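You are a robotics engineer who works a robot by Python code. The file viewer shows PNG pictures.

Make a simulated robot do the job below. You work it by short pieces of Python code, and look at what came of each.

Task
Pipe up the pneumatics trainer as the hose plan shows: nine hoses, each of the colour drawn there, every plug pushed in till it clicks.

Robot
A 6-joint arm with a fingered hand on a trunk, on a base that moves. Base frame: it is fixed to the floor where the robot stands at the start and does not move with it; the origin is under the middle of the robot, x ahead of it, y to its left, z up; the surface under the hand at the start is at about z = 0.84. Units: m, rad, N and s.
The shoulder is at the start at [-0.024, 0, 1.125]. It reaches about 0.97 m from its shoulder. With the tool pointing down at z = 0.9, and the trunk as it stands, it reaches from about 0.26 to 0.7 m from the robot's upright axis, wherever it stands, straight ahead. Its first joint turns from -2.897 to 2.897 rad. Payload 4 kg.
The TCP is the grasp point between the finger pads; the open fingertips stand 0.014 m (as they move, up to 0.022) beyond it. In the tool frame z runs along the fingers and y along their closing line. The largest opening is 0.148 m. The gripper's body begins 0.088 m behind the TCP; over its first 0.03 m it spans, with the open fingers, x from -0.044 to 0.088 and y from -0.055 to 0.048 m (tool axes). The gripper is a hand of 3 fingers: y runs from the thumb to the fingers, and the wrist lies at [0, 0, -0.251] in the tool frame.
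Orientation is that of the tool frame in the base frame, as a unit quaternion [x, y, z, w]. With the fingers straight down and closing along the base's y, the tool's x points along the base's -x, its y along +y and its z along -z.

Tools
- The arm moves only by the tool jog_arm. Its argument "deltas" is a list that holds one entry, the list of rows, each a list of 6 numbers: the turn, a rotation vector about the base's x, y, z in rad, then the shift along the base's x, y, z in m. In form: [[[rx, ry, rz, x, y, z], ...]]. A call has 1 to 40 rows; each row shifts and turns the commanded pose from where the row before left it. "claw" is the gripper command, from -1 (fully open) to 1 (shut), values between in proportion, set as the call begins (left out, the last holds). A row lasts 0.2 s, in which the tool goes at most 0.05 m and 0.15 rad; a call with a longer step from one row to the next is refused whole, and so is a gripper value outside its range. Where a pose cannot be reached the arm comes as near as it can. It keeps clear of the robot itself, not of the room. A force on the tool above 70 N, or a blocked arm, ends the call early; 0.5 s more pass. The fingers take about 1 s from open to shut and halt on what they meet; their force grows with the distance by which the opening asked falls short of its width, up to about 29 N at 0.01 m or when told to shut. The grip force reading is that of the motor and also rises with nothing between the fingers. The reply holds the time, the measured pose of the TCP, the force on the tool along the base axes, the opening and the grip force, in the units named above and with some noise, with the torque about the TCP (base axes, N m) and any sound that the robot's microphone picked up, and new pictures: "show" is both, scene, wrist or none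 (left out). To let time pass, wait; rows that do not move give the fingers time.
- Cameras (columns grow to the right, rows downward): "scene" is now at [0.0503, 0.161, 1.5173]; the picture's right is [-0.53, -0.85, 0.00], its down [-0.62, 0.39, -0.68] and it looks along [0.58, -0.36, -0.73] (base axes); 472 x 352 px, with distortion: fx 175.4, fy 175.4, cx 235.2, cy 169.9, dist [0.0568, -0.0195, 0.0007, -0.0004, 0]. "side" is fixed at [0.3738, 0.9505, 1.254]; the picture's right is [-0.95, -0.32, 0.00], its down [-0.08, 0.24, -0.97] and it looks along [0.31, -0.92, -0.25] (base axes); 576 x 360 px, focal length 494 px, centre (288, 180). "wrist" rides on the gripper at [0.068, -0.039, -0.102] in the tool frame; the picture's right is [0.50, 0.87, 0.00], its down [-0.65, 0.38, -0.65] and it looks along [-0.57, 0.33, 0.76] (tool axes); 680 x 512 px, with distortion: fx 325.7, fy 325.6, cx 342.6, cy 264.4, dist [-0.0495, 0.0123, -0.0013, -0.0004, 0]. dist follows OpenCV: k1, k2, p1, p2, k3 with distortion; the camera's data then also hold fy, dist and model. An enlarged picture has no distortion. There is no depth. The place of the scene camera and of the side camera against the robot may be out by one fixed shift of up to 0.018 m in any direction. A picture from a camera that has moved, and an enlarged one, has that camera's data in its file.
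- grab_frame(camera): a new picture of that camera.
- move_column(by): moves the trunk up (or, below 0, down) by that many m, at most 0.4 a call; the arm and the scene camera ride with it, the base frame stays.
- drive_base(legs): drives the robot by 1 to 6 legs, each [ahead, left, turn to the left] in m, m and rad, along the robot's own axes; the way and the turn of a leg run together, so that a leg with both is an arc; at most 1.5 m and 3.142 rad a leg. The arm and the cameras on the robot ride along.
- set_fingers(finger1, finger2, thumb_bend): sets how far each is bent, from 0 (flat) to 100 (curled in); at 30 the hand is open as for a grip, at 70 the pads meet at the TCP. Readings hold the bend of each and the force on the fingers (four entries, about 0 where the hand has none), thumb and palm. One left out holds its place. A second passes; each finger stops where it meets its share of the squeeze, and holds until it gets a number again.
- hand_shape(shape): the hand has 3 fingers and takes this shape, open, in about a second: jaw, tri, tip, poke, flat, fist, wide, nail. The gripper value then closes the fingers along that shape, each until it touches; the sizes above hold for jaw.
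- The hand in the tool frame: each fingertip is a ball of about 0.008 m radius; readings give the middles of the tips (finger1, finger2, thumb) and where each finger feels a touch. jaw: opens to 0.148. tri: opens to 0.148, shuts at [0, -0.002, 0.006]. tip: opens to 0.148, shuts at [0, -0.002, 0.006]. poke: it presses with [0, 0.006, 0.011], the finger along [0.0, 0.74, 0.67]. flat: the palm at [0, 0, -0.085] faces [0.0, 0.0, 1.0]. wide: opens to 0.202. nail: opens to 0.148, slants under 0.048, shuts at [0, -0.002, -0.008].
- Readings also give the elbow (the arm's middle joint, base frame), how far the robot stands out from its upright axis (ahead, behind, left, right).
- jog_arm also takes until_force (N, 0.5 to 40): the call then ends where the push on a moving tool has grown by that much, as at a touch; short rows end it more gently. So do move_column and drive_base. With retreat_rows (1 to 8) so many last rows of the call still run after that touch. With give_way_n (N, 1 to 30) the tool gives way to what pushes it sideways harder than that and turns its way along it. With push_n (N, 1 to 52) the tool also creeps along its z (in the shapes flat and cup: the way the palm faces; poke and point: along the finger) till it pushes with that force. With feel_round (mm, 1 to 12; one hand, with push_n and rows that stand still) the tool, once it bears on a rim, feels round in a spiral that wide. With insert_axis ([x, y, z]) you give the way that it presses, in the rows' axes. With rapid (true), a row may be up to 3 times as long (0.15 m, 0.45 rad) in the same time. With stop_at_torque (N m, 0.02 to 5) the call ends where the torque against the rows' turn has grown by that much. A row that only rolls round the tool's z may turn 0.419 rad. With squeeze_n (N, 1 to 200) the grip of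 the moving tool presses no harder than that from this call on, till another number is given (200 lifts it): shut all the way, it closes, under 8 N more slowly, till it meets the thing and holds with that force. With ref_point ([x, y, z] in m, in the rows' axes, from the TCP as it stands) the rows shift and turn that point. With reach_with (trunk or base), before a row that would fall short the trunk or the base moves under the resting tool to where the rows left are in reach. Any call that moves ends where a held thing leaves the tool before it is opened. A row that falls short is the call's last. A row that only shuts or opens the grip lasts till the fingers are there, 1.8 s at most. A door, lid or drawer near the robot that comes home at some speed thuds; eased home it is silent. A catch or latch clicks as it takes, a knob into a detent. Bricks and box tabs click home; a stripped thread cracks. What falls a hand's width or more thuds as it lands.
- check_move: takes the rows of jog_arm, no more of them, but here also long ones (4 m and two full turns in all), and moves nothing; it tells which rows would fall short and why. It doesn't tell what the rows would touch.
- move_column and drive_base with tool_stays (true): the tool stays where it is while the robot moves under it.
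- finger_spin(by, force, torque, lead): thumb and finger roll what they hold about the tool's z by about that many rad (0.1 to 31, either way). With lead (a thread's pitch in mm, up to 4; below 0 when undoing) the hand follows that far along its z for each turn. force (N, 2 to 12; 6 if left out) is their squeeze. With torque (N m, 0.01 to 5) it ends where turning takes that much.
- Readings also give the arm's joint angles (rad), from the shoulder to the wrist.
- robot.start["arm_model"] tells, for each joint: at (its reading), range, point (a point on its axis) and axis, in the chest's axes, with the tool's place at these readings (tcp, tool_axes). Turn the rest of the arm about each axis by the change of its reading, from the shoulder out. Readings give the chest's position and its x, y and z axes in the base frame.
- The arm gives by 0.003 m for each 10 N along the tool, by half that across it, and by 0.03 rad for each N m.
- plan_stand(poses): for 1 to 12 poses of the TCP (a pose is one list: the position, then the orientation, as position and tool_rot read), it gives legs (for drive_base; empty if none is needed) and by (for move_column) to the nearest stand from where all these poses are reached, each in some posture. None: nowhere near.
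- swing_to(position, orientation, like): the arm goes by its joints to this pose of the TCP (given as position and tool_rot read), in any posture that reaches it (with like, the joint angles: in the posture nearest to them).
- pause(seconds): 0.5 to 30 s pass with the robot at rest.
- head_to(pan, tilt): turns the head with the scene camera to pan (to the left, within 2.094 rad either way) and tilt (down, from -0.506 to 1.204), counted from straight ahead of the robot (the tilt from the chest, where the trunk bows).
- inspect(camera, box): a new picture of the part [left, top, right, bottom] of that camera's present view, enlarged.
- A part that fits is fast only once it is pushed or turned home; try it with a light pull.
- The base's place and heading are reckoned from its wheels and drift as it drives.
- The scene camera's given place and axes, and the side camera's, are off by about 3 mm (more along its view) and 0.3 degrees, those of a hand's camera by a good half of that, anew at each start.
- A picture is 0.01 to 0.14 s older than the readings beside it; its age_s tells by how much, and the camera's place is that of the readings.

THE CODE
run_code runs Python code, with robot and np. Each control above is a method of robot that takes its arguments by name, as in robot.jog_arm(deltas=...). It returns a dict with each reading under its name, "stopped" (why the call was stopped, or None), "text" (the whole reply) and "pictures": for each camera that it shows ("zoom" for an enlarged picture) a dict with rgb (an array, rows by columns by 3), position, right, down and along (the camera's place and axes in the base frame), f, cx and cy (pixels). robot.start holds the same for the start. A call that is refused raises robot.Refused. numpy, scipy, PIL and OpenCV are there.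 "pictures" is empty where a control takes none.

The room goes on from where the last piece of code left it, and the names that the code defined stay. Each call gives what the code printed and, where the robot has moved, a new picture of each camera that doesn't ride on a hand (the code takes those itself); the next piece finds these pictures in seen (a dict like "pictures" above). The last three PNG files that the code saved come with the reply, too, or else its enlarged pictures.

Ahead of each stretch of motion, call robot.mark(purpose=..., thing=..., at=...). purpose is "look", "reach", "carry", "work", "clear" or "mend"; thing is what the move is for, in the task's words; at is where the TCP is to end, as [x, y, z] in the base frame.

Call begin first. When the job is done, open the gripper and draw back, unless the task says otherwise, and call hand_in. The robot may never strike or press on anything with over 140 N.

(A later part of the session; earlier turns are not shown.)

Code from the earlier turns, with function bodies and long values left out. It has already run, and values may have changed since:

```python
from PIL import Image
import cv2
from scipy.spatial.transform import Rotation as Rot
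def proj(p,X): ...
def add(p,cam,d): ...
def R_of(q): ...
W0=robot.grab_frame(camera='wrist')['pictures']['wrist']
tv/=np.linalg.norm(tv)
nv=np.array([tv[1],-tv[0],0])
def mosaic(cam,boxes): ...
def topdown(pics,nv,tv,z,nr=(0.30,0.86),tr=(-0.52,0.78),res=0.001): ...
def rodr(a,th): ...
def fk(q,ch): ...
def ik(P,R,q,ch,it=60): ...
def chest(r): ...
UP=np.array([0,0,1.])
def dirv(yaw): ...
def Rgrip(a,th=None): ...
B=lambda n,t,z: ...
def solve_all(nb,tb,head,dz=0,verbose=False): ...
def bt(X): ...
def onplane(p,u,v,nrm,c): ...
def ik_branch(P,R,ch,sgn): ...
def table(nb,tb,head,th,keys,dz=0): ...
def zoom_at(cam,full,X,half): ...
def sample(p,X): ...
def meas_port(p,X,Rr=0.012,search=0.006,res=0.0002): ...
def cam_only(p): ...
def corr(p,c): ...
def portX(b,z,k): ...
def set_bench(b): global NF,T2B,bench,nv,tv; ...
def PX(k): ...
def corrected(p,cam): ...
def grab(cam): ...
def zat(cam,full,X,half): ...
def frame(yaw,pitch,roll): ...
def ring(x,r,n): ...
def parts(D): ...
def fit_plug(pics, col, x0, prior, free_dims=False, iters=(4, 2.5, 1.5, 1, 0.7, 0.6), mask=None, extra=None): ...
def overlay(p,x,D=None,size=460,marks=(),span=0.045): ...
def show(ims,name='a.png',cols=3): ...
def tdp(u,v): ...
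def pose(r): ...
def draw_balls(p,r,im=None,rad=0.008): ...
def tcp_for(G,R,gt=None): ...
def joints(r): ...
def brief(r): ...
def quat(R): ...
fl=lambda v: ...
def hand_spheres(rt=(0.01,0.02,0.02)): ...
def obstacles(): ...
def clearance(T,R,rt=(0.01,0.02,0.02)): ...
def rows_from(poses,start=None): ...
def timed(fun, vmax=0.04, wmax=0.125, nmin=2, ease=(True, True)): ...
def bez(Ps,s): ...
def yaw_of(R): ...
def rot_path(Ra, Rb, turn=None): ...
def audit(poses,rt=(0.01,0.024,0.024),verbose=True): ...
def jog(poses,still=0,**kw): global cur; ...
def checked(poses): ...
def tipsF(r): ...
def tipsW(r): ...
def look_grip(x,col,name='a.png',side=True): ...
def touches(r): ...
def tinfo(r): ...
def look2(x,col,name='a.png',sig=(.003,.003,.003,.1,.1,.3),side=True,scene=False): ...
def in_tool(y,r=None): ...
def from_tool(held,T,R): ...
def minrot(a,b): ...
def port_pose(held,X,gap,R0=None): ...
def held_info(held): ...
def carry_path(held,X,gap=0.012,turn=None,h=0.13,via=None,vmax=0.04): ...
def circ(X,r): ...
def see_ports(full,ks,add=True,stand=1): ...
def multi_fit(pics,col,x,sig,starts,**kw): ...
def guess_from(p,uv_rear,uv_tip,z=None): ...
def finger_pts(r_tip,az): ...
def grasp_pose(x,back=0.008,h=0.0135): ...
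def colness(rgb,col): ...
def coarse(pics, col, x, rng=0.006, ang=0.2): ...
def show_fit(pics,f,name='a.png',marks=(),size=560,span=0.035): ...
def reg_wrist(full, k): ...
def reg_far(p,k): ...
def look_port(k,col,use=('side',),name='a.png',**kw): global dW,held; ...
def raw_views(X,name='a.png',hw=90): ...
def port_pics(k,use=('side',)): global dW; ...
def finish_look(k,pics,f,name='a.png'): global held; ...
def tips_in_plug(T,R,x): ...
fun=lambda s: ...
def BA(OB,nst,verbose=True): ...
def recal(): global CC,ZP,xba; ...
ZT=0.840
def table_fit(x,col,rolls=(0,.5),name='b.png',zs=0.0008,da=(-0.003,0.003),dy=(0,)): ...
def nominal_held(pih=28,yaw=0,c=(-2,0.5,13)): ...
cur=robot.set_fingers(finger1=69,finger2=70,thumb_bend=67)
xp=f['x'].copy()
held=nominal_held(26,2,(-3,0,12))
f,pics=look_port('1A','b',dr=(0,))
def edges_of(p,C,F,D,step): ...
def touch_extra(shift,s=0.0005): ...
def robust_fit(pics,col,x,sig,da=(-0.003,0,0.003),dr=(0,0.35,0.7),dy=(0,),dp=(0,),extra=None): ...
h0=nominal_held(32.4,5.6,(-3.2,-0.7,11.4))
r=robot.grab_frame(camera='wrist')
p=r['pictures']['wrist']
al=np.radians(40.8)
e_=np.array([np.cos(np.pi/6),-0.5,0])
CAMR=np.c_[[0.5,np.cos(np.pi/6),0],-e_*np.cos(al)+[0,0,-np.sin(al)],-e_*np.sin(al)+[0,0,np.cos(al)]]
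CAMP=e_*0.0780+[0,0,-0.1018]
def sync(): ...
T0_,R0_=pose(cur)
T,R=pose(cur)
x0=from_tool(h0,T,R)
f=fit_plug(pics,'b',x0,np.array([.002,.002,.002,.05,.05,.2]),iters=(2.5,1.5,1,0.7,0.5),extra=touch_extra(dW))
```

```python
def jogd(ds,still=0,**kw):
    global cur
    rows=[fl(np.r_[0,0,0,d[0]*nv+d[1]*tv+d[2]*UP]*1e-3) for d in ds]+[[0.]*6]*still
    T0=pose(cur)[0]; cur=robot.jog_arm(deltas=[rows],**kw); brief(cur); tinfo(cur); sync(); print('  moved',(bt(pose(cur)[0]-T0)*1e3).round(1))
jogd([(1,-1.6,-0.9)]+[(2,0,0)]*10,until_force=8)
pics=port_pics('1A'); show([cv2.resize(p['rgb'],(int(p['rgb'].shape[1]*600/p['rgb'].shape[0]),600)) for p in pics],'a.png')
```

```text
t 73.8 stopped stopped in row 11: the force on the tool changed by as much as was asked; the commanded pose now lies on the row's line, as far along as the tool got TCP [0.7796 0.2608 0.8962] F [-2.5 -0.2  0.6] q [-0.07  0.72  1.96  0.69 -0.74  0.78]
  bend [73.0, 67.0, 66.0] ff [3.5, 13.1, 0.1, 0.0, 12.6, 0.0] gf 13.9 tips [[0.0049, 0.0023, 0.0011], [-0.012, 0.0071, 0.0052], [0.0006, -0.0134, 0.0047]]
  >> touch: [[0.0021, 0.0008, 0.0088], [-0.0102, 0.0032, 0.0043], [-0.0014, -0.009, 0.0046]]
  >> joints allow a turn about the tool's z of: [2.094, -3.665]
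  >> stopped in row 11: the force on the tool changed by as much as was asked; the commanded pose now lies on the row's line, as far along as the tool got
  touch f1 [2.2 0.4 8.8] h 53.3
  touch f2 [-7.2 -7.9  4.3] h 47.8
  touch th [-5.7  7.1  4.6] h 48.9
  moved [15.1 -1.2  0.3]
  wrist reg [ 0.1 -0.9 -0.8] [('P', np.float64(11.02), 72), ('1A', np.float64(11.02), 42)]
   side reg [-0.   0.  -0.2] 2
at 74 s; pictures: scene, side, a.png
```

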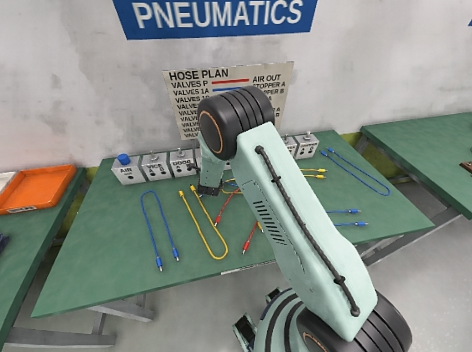

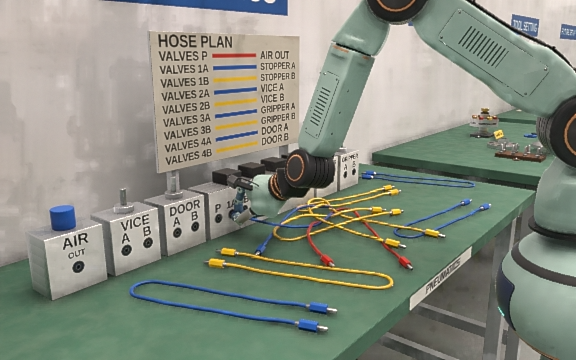

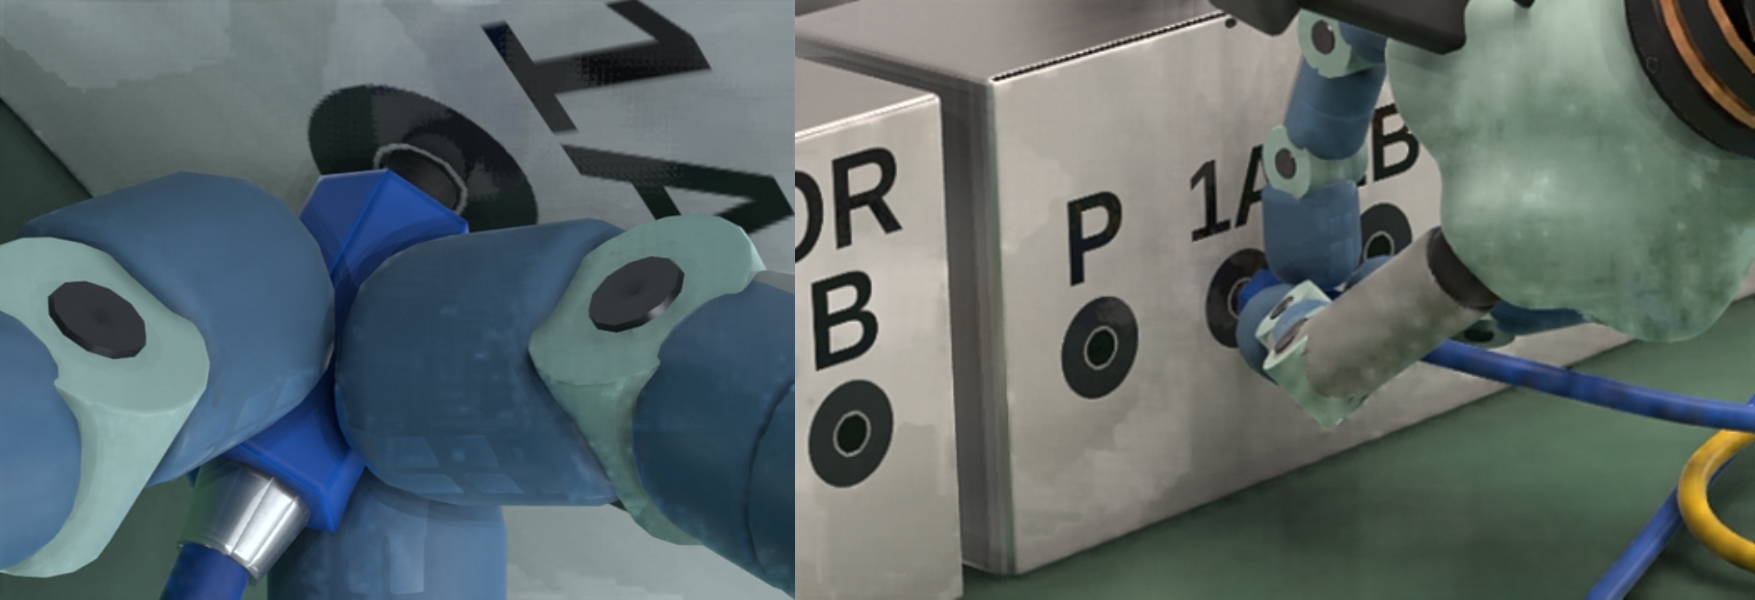

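```python
jogd([(2,0,-0.2)]*7,until_force=20)
pics=port_pics('1A'); show([cv2.resize(p['rgb'],(int(p['rgb'].shape[1]*600/p['rgb'].shape[0]),600)) for p in pics],'a.png')
```

```text
t 75.7 stopped None TCP [0.7859 0.2601 0.8959] F [-15.7   1.1   6.1] q [-0.06  0.73  1.93  0.7  -0.71  0.77]
  bend [73.0, 67.0, 66.0] ff [11.1, 20.6, 0.0, 0.0, 21.6, 0.1] gf 20.2 tips [[0.0042, 0.0022, 0.0], [-0.0136, 0.0071, 0.0044], [-0.0001, -0.0126, 0.004]]
  >> touch: [[0.0008, 0.0014, 0.0075], [-0.011, 0.0034, 0.0032], [-0.002, -0.0092, 0.0051]]
  >> joints allow a turn about the tool's z of: [2.269, -3.665]
  >> heard: snap
  touch f1 [ 1.4 -0.8  7.5] h 53.0
  touch f2 [-7.8 -8.4  3.2] h 47.6
  touch th [-6.3  7.   5.1] h 47.8
  moved [ 4.5  0.1 -0.6]
  wrist reg [ 2.6 -0.7 -0. ] [('P', np.float64(11.39), 72), ('1A', np.float64(11.27), 32)]
   side reg [-0.   0.  -0.2] 1
at 76 s; pictures: scene, side, a.png
```

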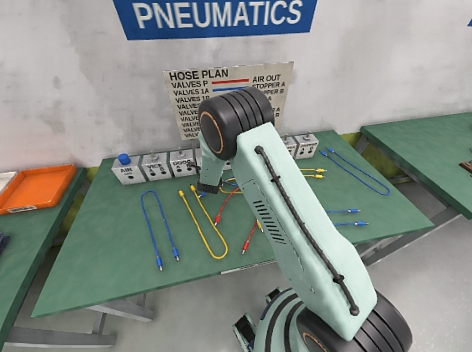

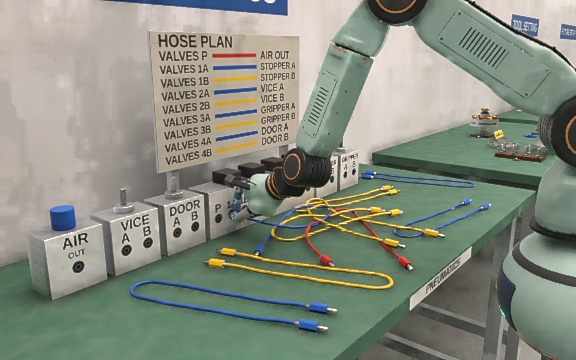

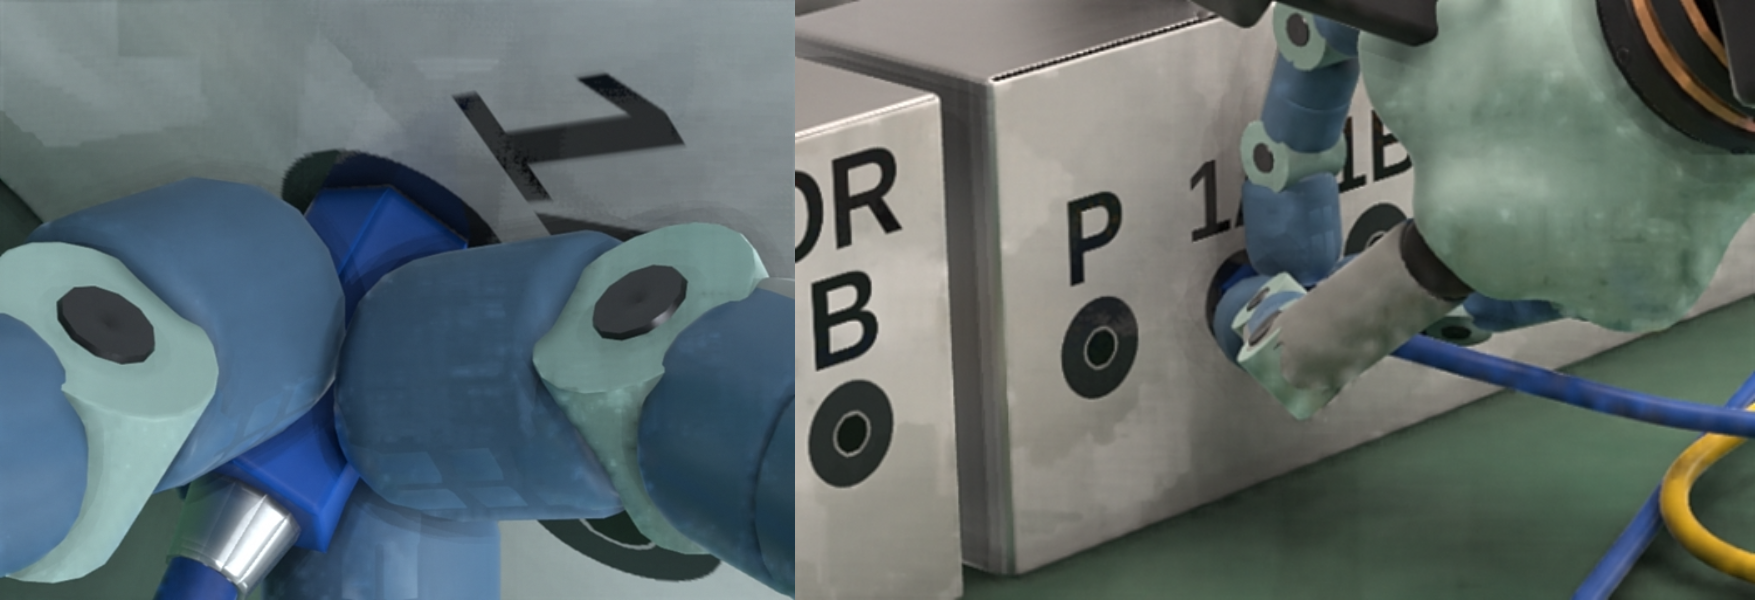

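```python
jogd([(-4,0,0.6),(-3,0,0.4),(-1,0,0)],still=2)
pics=port_pics('1A'); show([cv2.resize(p['rgb'],(int(p['rgb'].shape[1]*600/p['rgb'].shape[0]),600)) for p in pics],'a.png')
```

```text
t 77.2 stopped None TCP [0.7838 0.2613 0.8959] F [-3.5  0.1  2.6] q [-0.06  0.72  1.94  0.7  -0.73  0.78]
  bend [73.0, 67.0, 66.0] ff [6.4, 18.3, 0.0, 0.0, 19.5, 0.0] gf 18.3 tips [[0.0034, 0.0018, 0.0007], [-0.0132, 0.0077, 0.0051], [-0.0001, -0.0126, 0.004]]
  >> mean force: [-3.46, 1.82, 2.02]
  >> touch: [[0.0011, 0.0012, 0.0088], [-0.0099, 0.0027, 0.0029], [-0.0022, -0.009, 0.0048]]
  >> joints allow a turn about the tool's z of: [2.094, -3.665]
  touch f1 [ 1.6 -0.5  8.8] h 52.5
  touch f2 [-7.2 -7.3  2.9] h 48.3
  touch th [-6.4  6.7  4.8] h 47.9
  moved [ 0.3 -0.7 -0.2]
  wrist reg [1.2 0.  0.5] [('P', np.float64(11.19), 72), ('1A', np.float64(11.09), 32)]
   side reg [-0.   0.  -0.2] 2
at 77 s; pictures: scene, side, a.png
```

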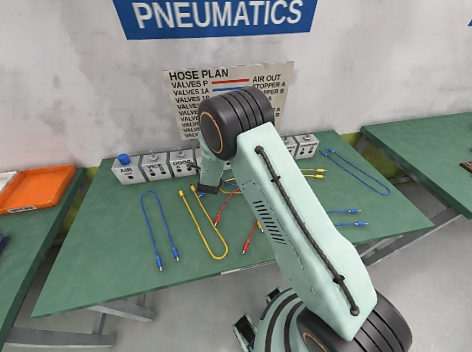

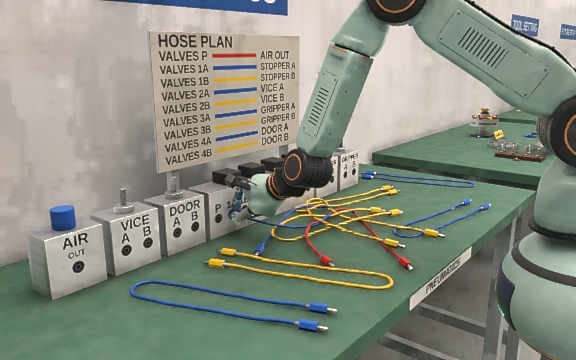

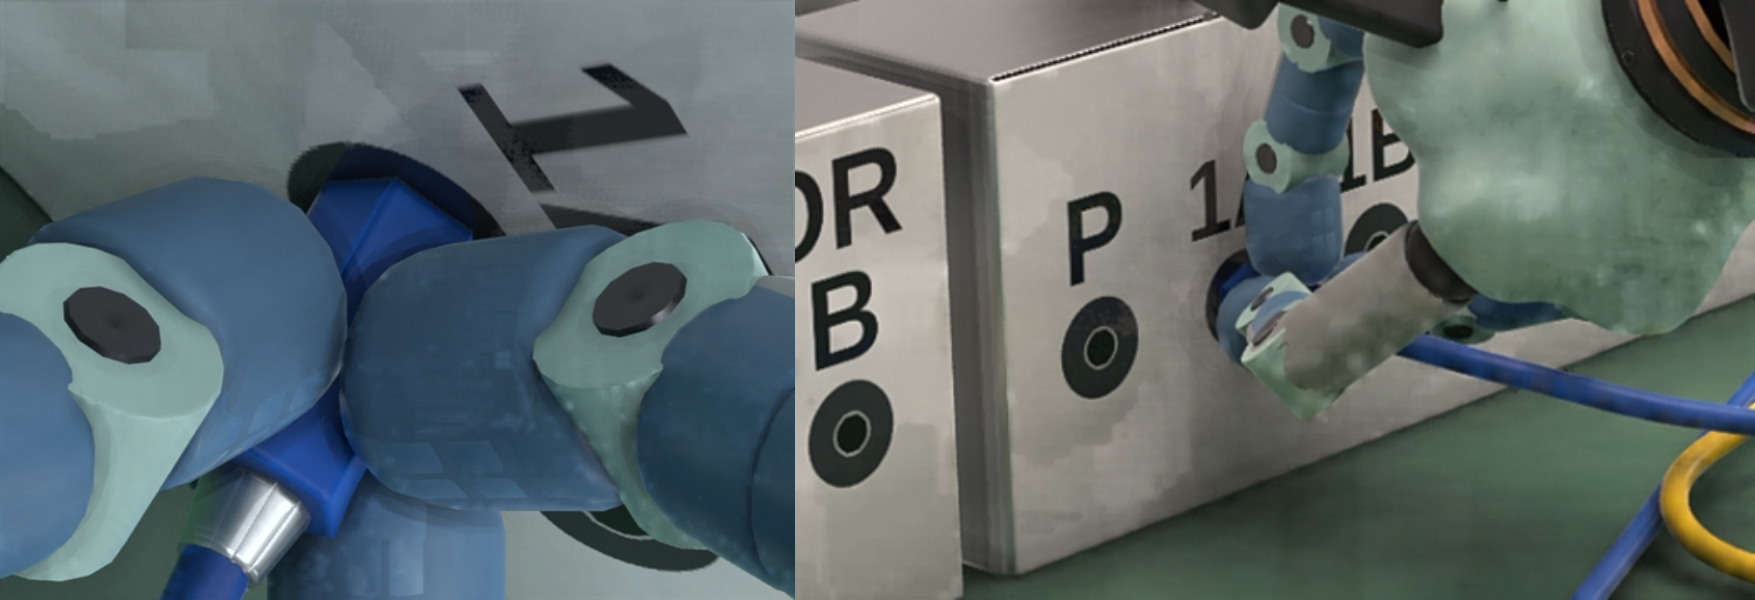

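```python
for i in range(3):
    sync(); print(bt(pose(cur)[0]))
jogd([(-3,0,0.3),(-2.5,0,0.2)],still=2); print('reading vs sync above; sync:',bt(pose(cur)[0]))
pics=port_pics('1A'); show([cv2.resize(p['rgb'],(int(p['rgb'].shape[1]*600/p['rgb'].shape[0]),600)) for p in pics],'a.png')
```

```text
[0.7839 0.2599 0.8956]
[0.7839 0.2599 0.8956]
[0.7839 0.2599 0.8956]
t 78.5 stopped None TCP [0.7834 0.2606 0.8959] F [ 6.6 -0.9  0.7] q [-0.06  0.72  1.95  0.69 -0.74  0.78]
  bend [72.0, 67.0, 66.0] ff [3.5, 14.8, 0.1, 0.0, 14.7, 0.1] gf 15.7 tips [[0.0047, 0.0027, 0.0021], [-0.0122, 0.0068, 0.0049], [-0.0001, -0.0127, 0.005]]
  >> mean force: [4.97, -1.18, 1.07]
  >> touch: [[0.0019, 0.0013, 0.0086], [-0.0101, 0.0034, 0.0046], [-0.0018, -0.0094, 0.0052]]
  >> joints allow a turn about the tool's z of: [2.094, -3.665]
  touch f1 [ 2.3 -0.2  8.6] h 53.3
  touch f2 [-7.  -8.   4.6] h 47.5
  touch th [-6.3  7.2  5.2] h 47.8
  moved [0.  1.9 0.8]
reading vs sync above; sync: [0.7839 0.2618 0.8964]
  wrist reg [ 0.1 -1.9 -0.9] [('P', np.float64(11.02), 72), ('1A', np.float64(11.14), 38)]
   side reg [-0.   0.  -0.2] 3
at 78 s; pictures: scene, side, a.png
```

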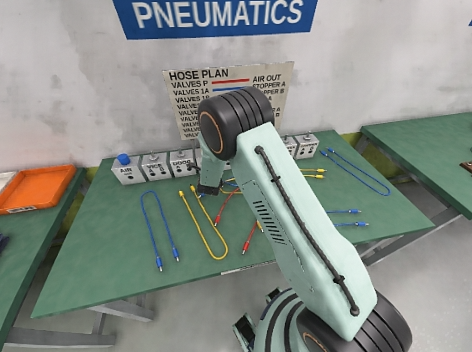

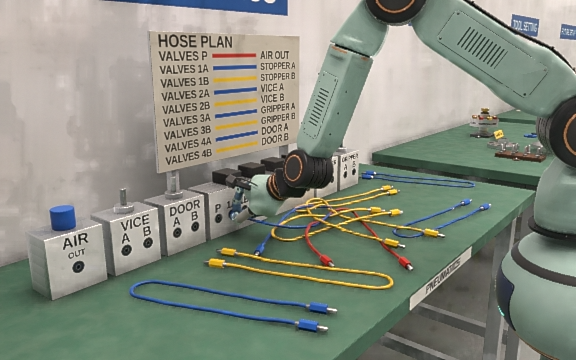

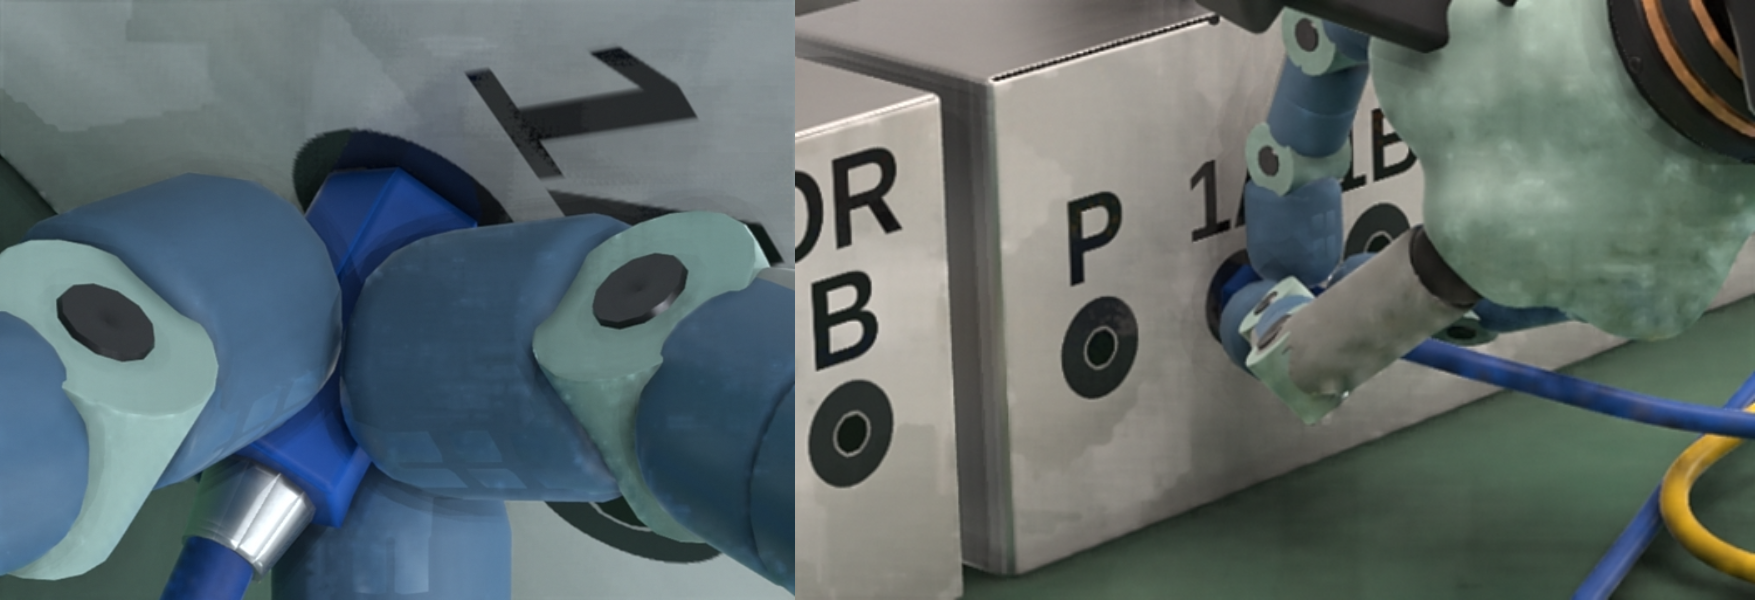

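```python
def overview(name='c.png',cams=('scene',),z=None):
    pics=[]
    if 'scene' in cams:
        Sc=grab('scene'); uv=proj(Sc,np.array([B(n,t,ZT) for n in(0.33,0.82) for t in(-0.5,0.1,0.7)])); lo=np.maximum(uv.min(0),0).astype(int); hi=np.minimum(uv.max(0),[472,352]).astype(int)
        bx=[[min(x,392),min(y,292),min(x,392)+80,min(y,292)+60] for x in range(lo[0],hi[0]-20,62) for y in range(lo[1],hi[1]-15,46)]
        pics+=[corrected(p,'scene') for p in mosaic('scene',bx)]+[Sc]
    td=topdown(pics,nv,tv,ZT+0.006 if z is None else z); Image.fromarray(td).save(name); return td
def side_view(name='b.png',box=(110,150,500,345)):
    b=list(box); xm=(b[0]+b[2])//2
    Dc=grab('side'); ps_=[corrected(robot.inspect(camera='side',box=[x,y,x+144,y+90])['pictures']['zoom'],'side') for x in range(b[0],b[2]-40,120) for y in range(b[1],b[3]-30,75) if x+144<=576 and y+90<=360]
    U,V=np.meshgrid(np.arange(b[0],b[2],0.25),np.arange(b[1],b[3],0.25)); X=Dc['position']+((U-Dc['cx'])/Dc['f'])[...,None]*Dc['right']+((V-Dc['cy'])/Dc['f'])[...,None]*Dc['down']+Dc['along']
    out=sample(Dc,X)
    for p in ps_:
        uv=proj(p,X.reshape(-1,3)).reshape(U.shape+(2,)); m=(uv[...,0]>2)&(uv[...,0]<574)&(uv[...,1]>2)&(uv[...,1]<358); out[m]=sample(p,X)[m]
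    Image.fromarray(out).save(name)
Ta,Ra=pose(cur); Tb=Ta-0.07*nv+0.085*UP; Rb=Rgrip(dirv(np.radians(30))); rp=rot_path(Ra,Rb)
robot.mark(purpose='clear',thing='blue hose plug',at=fl(Tb))
ps=[(Ta,Ra)]+timed(lambda s:(bez([Ta,Ta-0.02*nv+0.04*UP,Tb],s),rp(np.clip((s-0.3)/0.7,0,1))),vmax=0.03); audit(ps)
jog(ps,claw=0.66); print(tipsF(cur).round(1))
Wc=sync(); Image.fromarray(Wc['rgb']).resize((1020,768),Image.LANCZOS).save('a.png'); side_view(); _=overview()
```

```text
audit {'n': 9.0, 'err': 0.0, 'lim': 0.4, 'j5': 0.418, 'dq': 0.3, 'box': 0.001, 'table': 0.033} q_end [ 0.17  0.36  2.17 -0.68 -0.42  1.48]
t 81.7 stopped None TCP [0.7092 0.2616 0.9795] F [-1.2  0.1 -0.4] q [ 0.17  0.36  2.18 -0.65 -0.42  1.44]
  bend [64.0, 63.0, 63.0] ff [0.0, 0.1, 0.0, 0.0, 0.1, 0.0] gf 0.1 tips [[0.0164, 0.0099, 0.0054], [-0.0174, 0.0103, 0.0065], [-0.0003, -0.0198, 0.0057]]
  >> joints allow a turn about the tool's z of: [1.571, -4.363]
  miss mm [-4.7 -0.2 -1.9] mrad [-6.  -2.3 -1.3]
[[ 19.2  -0.4   5.4]
 [ -9.9 -17.6   6.5]
 [-10.2  17.    5.7]]
at 82 s; pictures: scene, side, a.png, b.png, c.png
```

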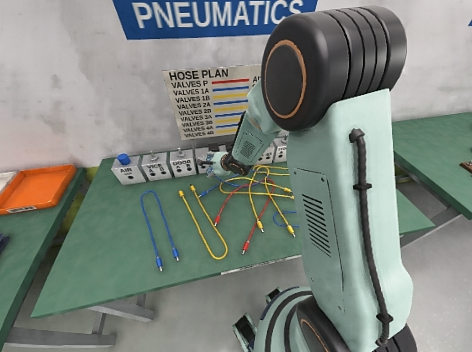

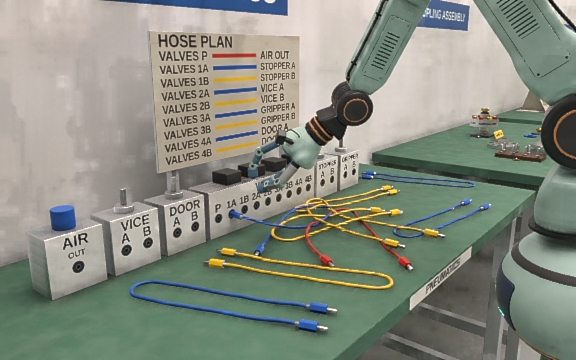

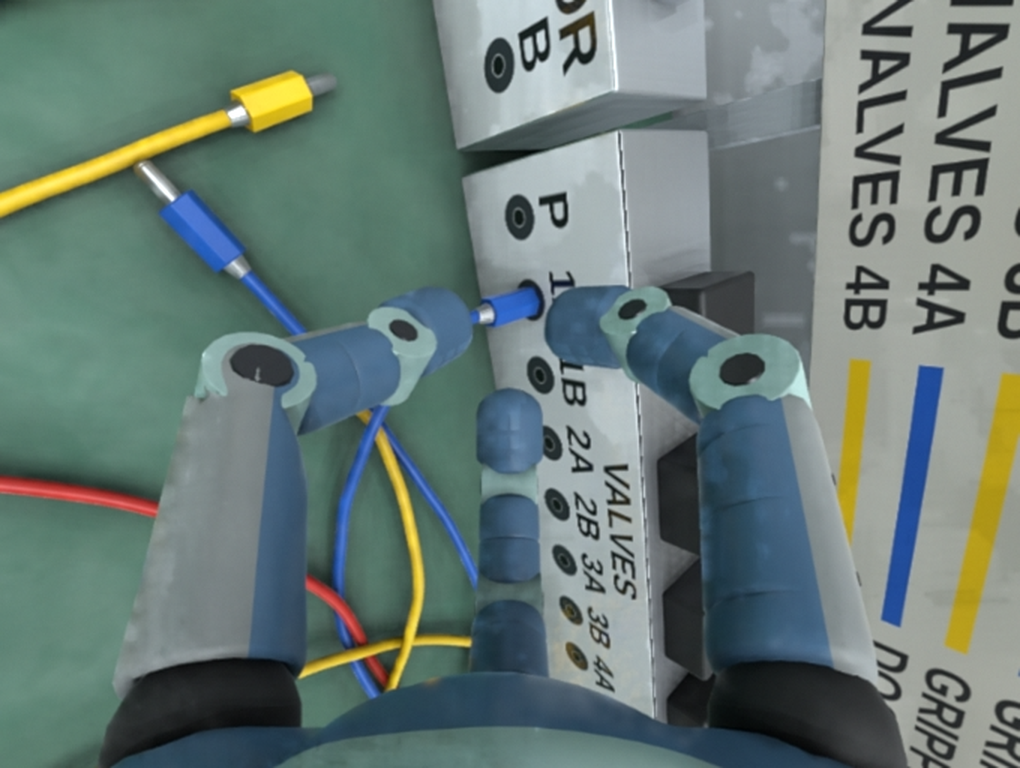

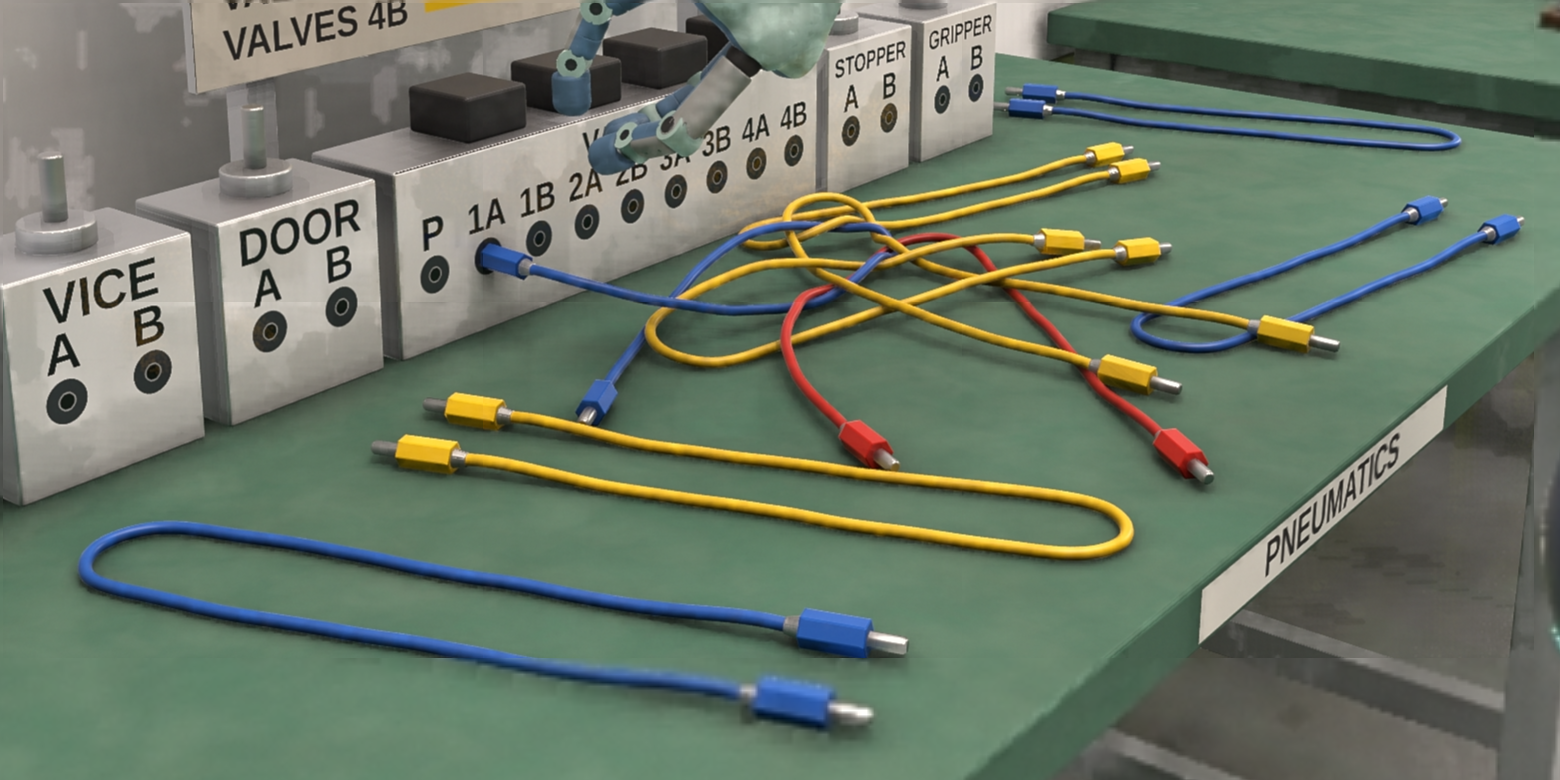

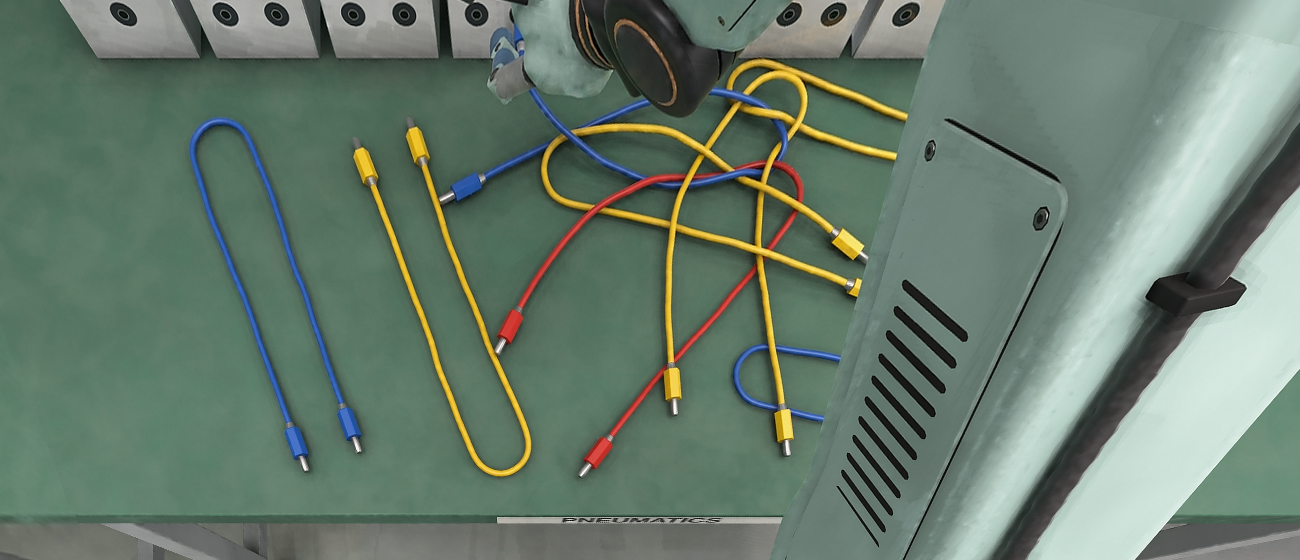

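```python
def tdp(u,v): return B(0.86-v*0.001,0.78-u*0.001,ZT+0.0075)
def far_fit(C,yaw,col,cams=('scene','side'),name='b.png',rolls=(0,0.5),zs=0.003):
    x=np.r_[C,np.radians(yaw),0,0]; a=dirv(x[3]); pics=[]
    for c in cams: pics.append(zat(c,grab(c),np.array([C-0.03*a,C+0.04*a]) if c=='wrist' else C,{'scene':36,'side':45,'wrist':60}[c]))
    f=robust_fit(pics,col,x,(.005,.005,zs,.2,.12,.5),da=(-.003,.003),dr=rolls); show_fit(pics,f,name,size=400,span=0.045); return f
def approach_path(x,turn=None,h=None,up=0.02,backoff=0.02):
    Tg,Rg,a=grasp_pose(x,back=0.009,h=0.0105); Tl=Tg+up*UP-backoff*a; Ta,Ra=pose(cur); rp=rot_path(Ra,Rg,turn)
    c1=Ta+0.25*(Tl-Ta); c2=Tl-0.01*a; zz=max(Ta[2],ZT+0.12) if h is None else ZT+h; c1[2]=zz; c2[2]=zz
    return timed(lambda s:(bez([Ta,c1,c2,Tl],s),rp(min(1,s/0.85)))),Tg
def approach(x,col,thing,turn=None,go=True,**kw):
    global xp,f
    ps,Tg=approach_path(x,turn,**kw); au=audit(ps); c=robot.check_move(deltas=[rows_from(ps)]); ok='every row is in reach' in c['text']
    if not ok: print(c['text'][:500])
    if not(go and ok and au['lim']>0.02 and au['box']>0.004 and au['err']<1e-3): print('NOT RUN'); return
    robot.mark(purpose='reach',thing=thing,at=fl(Tg)); jog(ps,claw=0.66); sync()
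    f=hover_fit(x,col); xp=f['x'].copy()
def hover_fit(x,col,name='a.png'):
    a=dirv(x[3]); Wc=sync(); p=zat('wrist',Wc,np.array([x[:3]-0.03*a,x[:3]+0.04*a]),70)
    f=robust_fit([p],col,x,(.004,.004,.0012,.15,.08,.4),da=(-.003,0,.003),dr=(0,0.5)); y=f['x']
    print('plug',bt(y[:3]),np.degrees(y[3:]).round(1),f['n'],round(f['rms'],2),'moved',(bt(y[:3]-x[:3])*1e3).round(1))
    show([overlay(p,y,size=512,span=0.04),Wc['rgb']],name); return f
f=far_fit(tdp(466,187),116,'b',cams=('scene','side','wrist')); xp=f['x'].copy()
approach(xp,'b','blue hose plug')
```

```text
plug [0.6742 0.3146 0.8446] [118.3   0.2  59.9] [86, 82, 188] 0.33
audit {'n': 15.0, 'err': 0.0, 'lim': 0.402, 'j5': 0.447, 'dq': 0.264, 'box': 0.009, 'table': 0.018} q_end [ 0.3   0.96  1.26 -2.34 -1.34  1.76]
t 85.1 stopped None TCP [0.6861 0.2902 0.8805] F [-0.8  0.6  0.7] q [ 0.3   0.96  1.26 -2.34 -1.34  1.75]
  bend [64.0, 63.0, 63.0] ff [0.1, 0.0, 0.1, 0.1, 0.1, 0.0] gf 0.0 tips [[0.0164, 0.0099, 0.0054], [-0.0174, 0.0103, 0.0065], [-0.0003, -0.0198, 0.0057]]
  >> joints allow a turn about the tool's z of: [1.222, -4.712]
  miss mm [-1.3  0.1 -0.3] mrad [-3.4 -1.6  3.5]
plug [0.6732 0.3149 0.8471] [118.7   0.2  58. ] [128] 0.27 moved [-1.   0.3  2.5]
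at 85 s; pictures: scene, side, b.png, a.png
```

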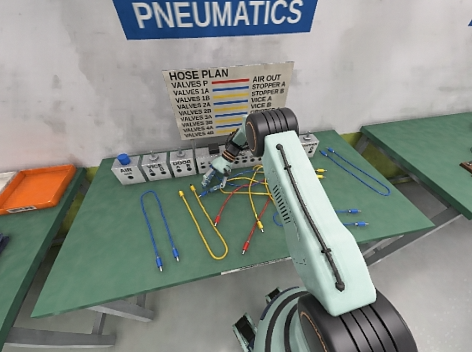

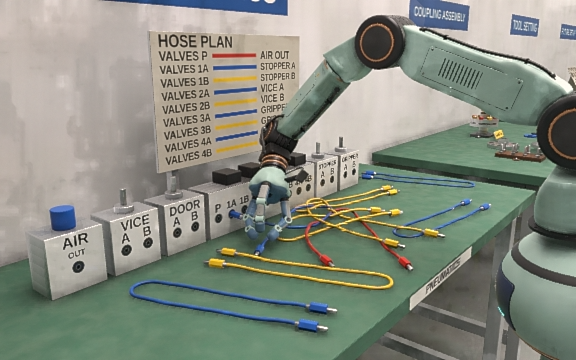

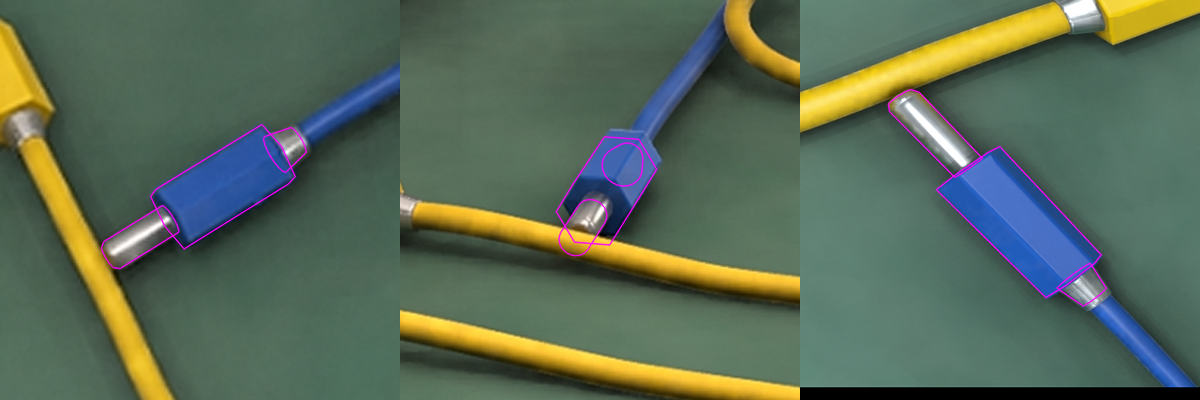

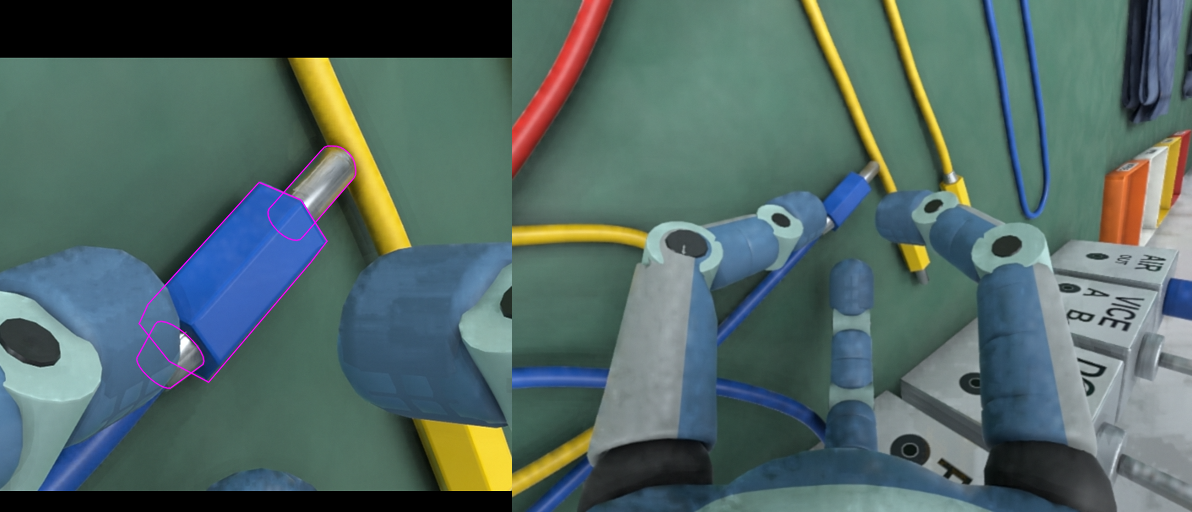

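```python
def take(x,h=0.0102,back=0.009,claw=0.86,name='a.png'):
    global held
    Tg,Rg,a=grasp_pose(x,back=back,h=h); Ta,Ra=pose(cur); rp=rot_path(Ra,Rg); print('clearance',np.round(clearance(Tg,Rg),3))
    jog(timed(lambda s:(bez([Ta,Tg+0.014*UP,Tg],s),rp(s)),vmax=0.014,nmin=3)); tinfo(cur); print(tips_in_plug(*pose(cur),x).round(1).tolist())
    jog([],still=5,claw=claw); tinfo(cur); sync()
    T,R=pose(cur); held=nominal_held(31,4,(-3,0,12)); return raw_views(T+R@[0,0,0.018],name,hw=100)
pics=take(xp)
```

```text
clearance [ 0.002 -0.001]
t 86.2 stopped None TCP [0.6765 0.3081 0.8607] F [-0.5 -0.9  1.8] q [ 0.27  0.98  1.29 -2.31 -1.29  1.73]
  bend [64.0, 63.0, 63.0] ff [0.0, 0.1, 0.0, 0.0, 1.9, 0.0] gf 0.0 tips [[0.0164, 0.0099, 0.0054], [-0.0174, 0.0103, 0.0065], [-0.0003, -0.0198, 0.0057]]
  >> touch: [-, -, [-0.005, -0.0224, 0.0147]]
  >> joints allow a turn about the tool's z of: [1.222, -4.712]
  miss mm [-0.5  0.   0.2] mrad [ 3.4 -0.1 -3.8]
  touch th [-15.5  16.9  14.7] h -0.7
[[9.3, -0.0, 24.3], [-9.4, -17.2, 1.9], [-10.0, 17.4, 2.2]]
t 88.1 stopped None TCP [0.6766 0.3081 0.8606] F [0.5 0.5 1.9] q [ 0.27  0.98  1.29 -2.31 -1.29  1.73]
  bend [70.0, 68.0, 66.0] ff [0.0, 3.8, 0.0, 0.0, 3.2, 0.0] gf 3.5 tips [[0.0082, 0.005, 0.0035], [-0.0096, 0.0067, 0.0051], [0.0002, -0.0132, 0.0043]]
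  >> mean force: [-0.12, -0.04, 0.8]
  >> touch: [-, [-0.0089, 0.0012, 0.0083], [-0.0049, -0.0091, 0.0068]]
  >> joints allow a turn about the tool's z of: [1.222, -4.712]
  touch f2 [-7.1 -5.5  8.3] h 9.8
  touch th [-8.8  5.4  6.8] h 9.5
at 88 s; pictures: scene, side, a.png
```

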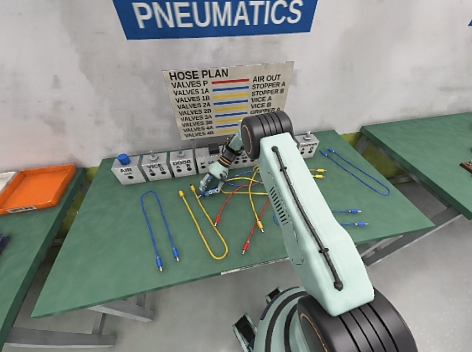

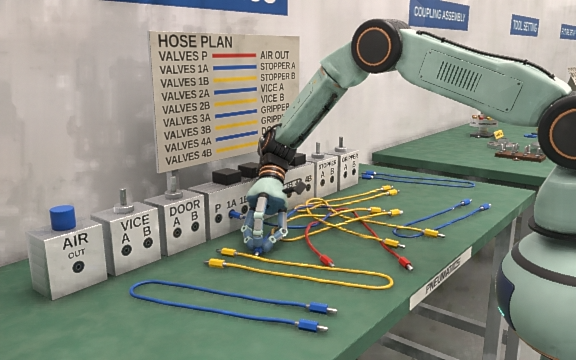

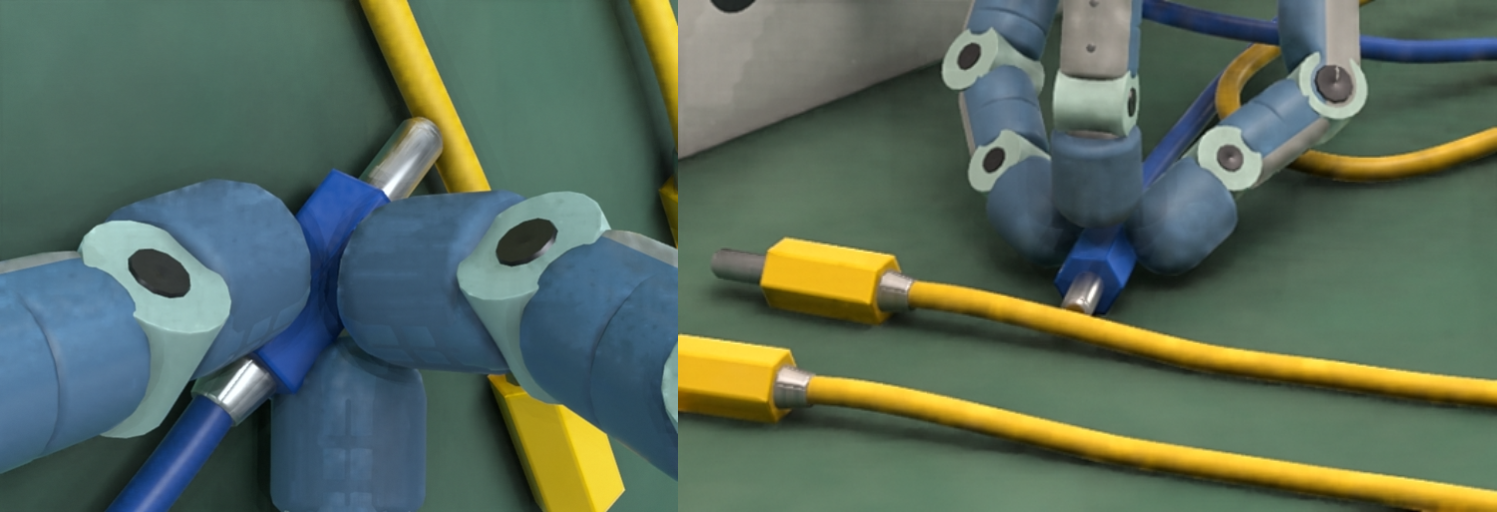

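```python
robot.mark(purpose='mend',thing='blue hose plug',at=fl(pose(cur)[0]))
jogd([(0,0,0),(0,0,0),(0,0,-1.5),(0,0,-1.5)],still=1,claw=0.68); print(tips_in_plug(*pose(cur),xp).round(1).tolist())
jog([],still=5,claw=0.86,squeeze_n=6); tinfo(cur); sync(); print(tips_in_plug(*pose(cur),xp).round(1).tolist())
T,R=pose(cur); pics=raw_views(T+R@[0,0,0.018],hw=100)
```

```text
t 89.9 stopped None TCP [0.6753 0.3081 0.8593] F [-0.4  0.5  4.1] q [ 0.27  0.98  1.29 -2.31 -1.29  1.73]
  bend [65.0, 64.0, 64.0] ff [0.0, 0.0, 0.1, 0.1, 4.6, 0.0] gf 0.1 tips [[0.0162, 0.0086, 0.0051], [-0.0172, 0.0108, 0.0061], [0.0001, -0.0185, 0.0061]]
  >> touch: [-, -, [-0.0053, -0.0197, 0.0147]]
  >> joints allow a turn about the tool's z of: [1.222, -4.712]
  touch th [-14.4  14.4  14.7] h -1.3
  moved [-0.3 -2.  -0.4]
[[7.2, 0.7, 24.3], [-10.7, -17.9, 3.0], [-10.3, 16.1, 3.2]]
t 91.8 stopped None TCP [0.6777 0.3082 0.8578] F [0.2 0.6 2.5] q [ 0.27  0.99  1.29 -2.31 -1.28  1.73]
  bend [71.0, 66.0, 66.0] ff [0.1, 5.2, 0.0, 0.1, 6.2, 0.1] gf 5.3 tips [[0.0063, 0.0041, 0.003], [-0.0128, 0.0093, 0.0046], [0.0, -0.0146, 0.0047]]
  >> mean force: [-0.45, -0.6, 2.9]
  >> touch: [-, [-0.0115, 0.0041, 0.0067], [-0.0034, -0.011, 0.0084]]
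  >> joints allow a turn about the tool's z of: [1.222, -4.712]
  touch f2 [-7.9 -9.3  6.7] h 7.5
  touch th [-8.4  7.8  8.4] h 5.9
[[0.6, -1.9, 16.4], [-7.6, -15.9, 5.0], [-8.0, 11.2, 4.2]]
at 92 s; pictures: scene, side, a.png
```

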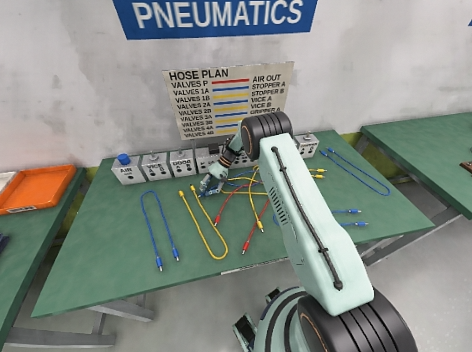

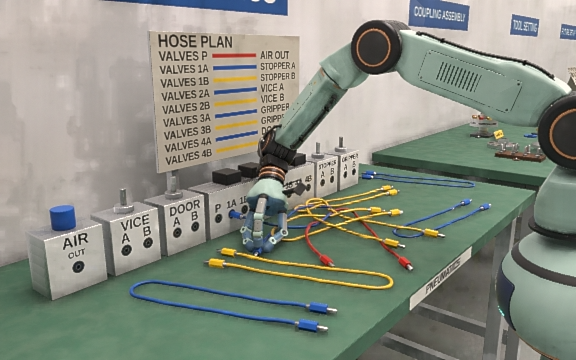

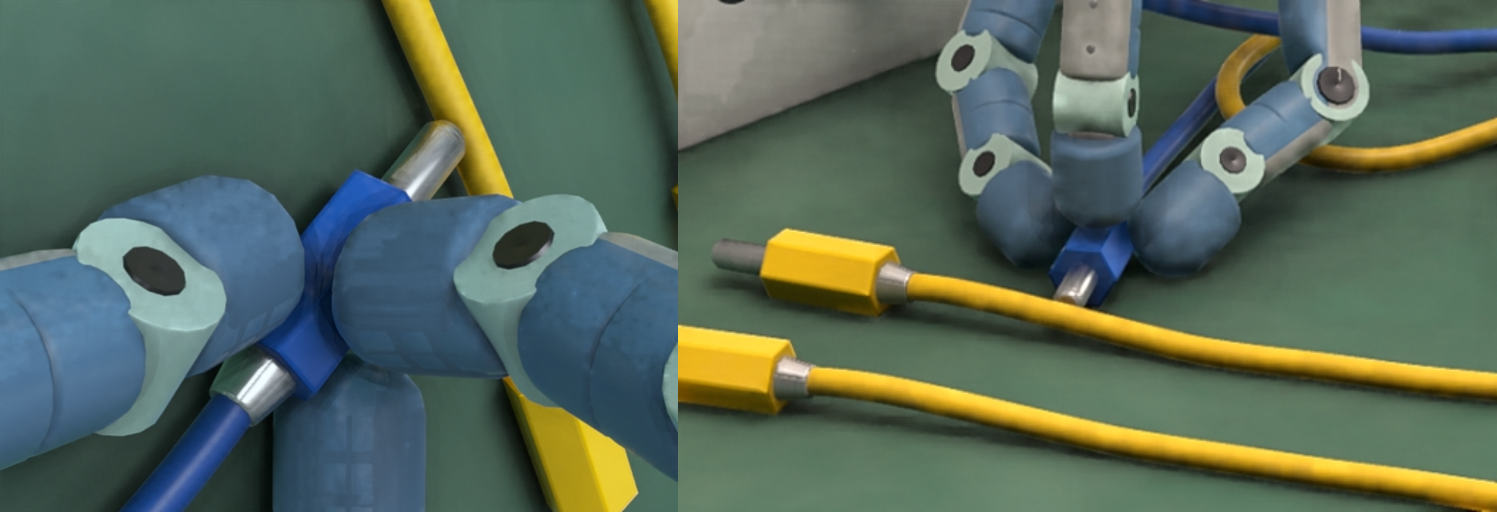

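```python
robot.mark(purpose='carry',thing='blue hose plug to STOPPER A',at=fl(port_pose(held,PX('SA'),0.015)[0]))
jogd([(0,0,0),(0,0,1),(0,0,4),(0,0,8),(0,0,10),(0,0,8)],claw=0.86,squeeze_n=200); print(tipsF(cur).round(1))
T,R=pose(cur); pics=raw_views(T+R@[0,0,0.018],hw=100)
```

```text
t 93.5 stopped None TCP [0.6758 0.3089 0.889 ] F [-0.2  0.3 -0.4] q [ 0.27  0.92  1.32 -2.32 -1.31  1.75]
  bend [70.0, 67.0, 66.0] ff [0.0, 2.1, 0.0, 0.1, 1.8, 0.0] gf 4.7 tips [[0.0078, 0.0053, 0.0031], [-0.0119, 0.0062, 0.005], [0.0, -0.0124, 0.0046]]
  >> touch: [-, [-0.0122, 0.0002, 0.0116], [-0.0047, -0.0087, 0.0067]]
  >> joints allow a turn about the tool's z of: [1.222, -4.712]
  touch f2 [-10.5  -6.3  11.6] h 33.5
  touch th [-8.4  5.2  6.7] h 38.2
  moved [-1.  -1.9 29.6]
[[  9.4  -0.7   3.1]
 [ -7.2 -11.3   5. ]
 [ -6.2  10.7   4.6]]
at 93 s; pictures: scene, side, a.png
```

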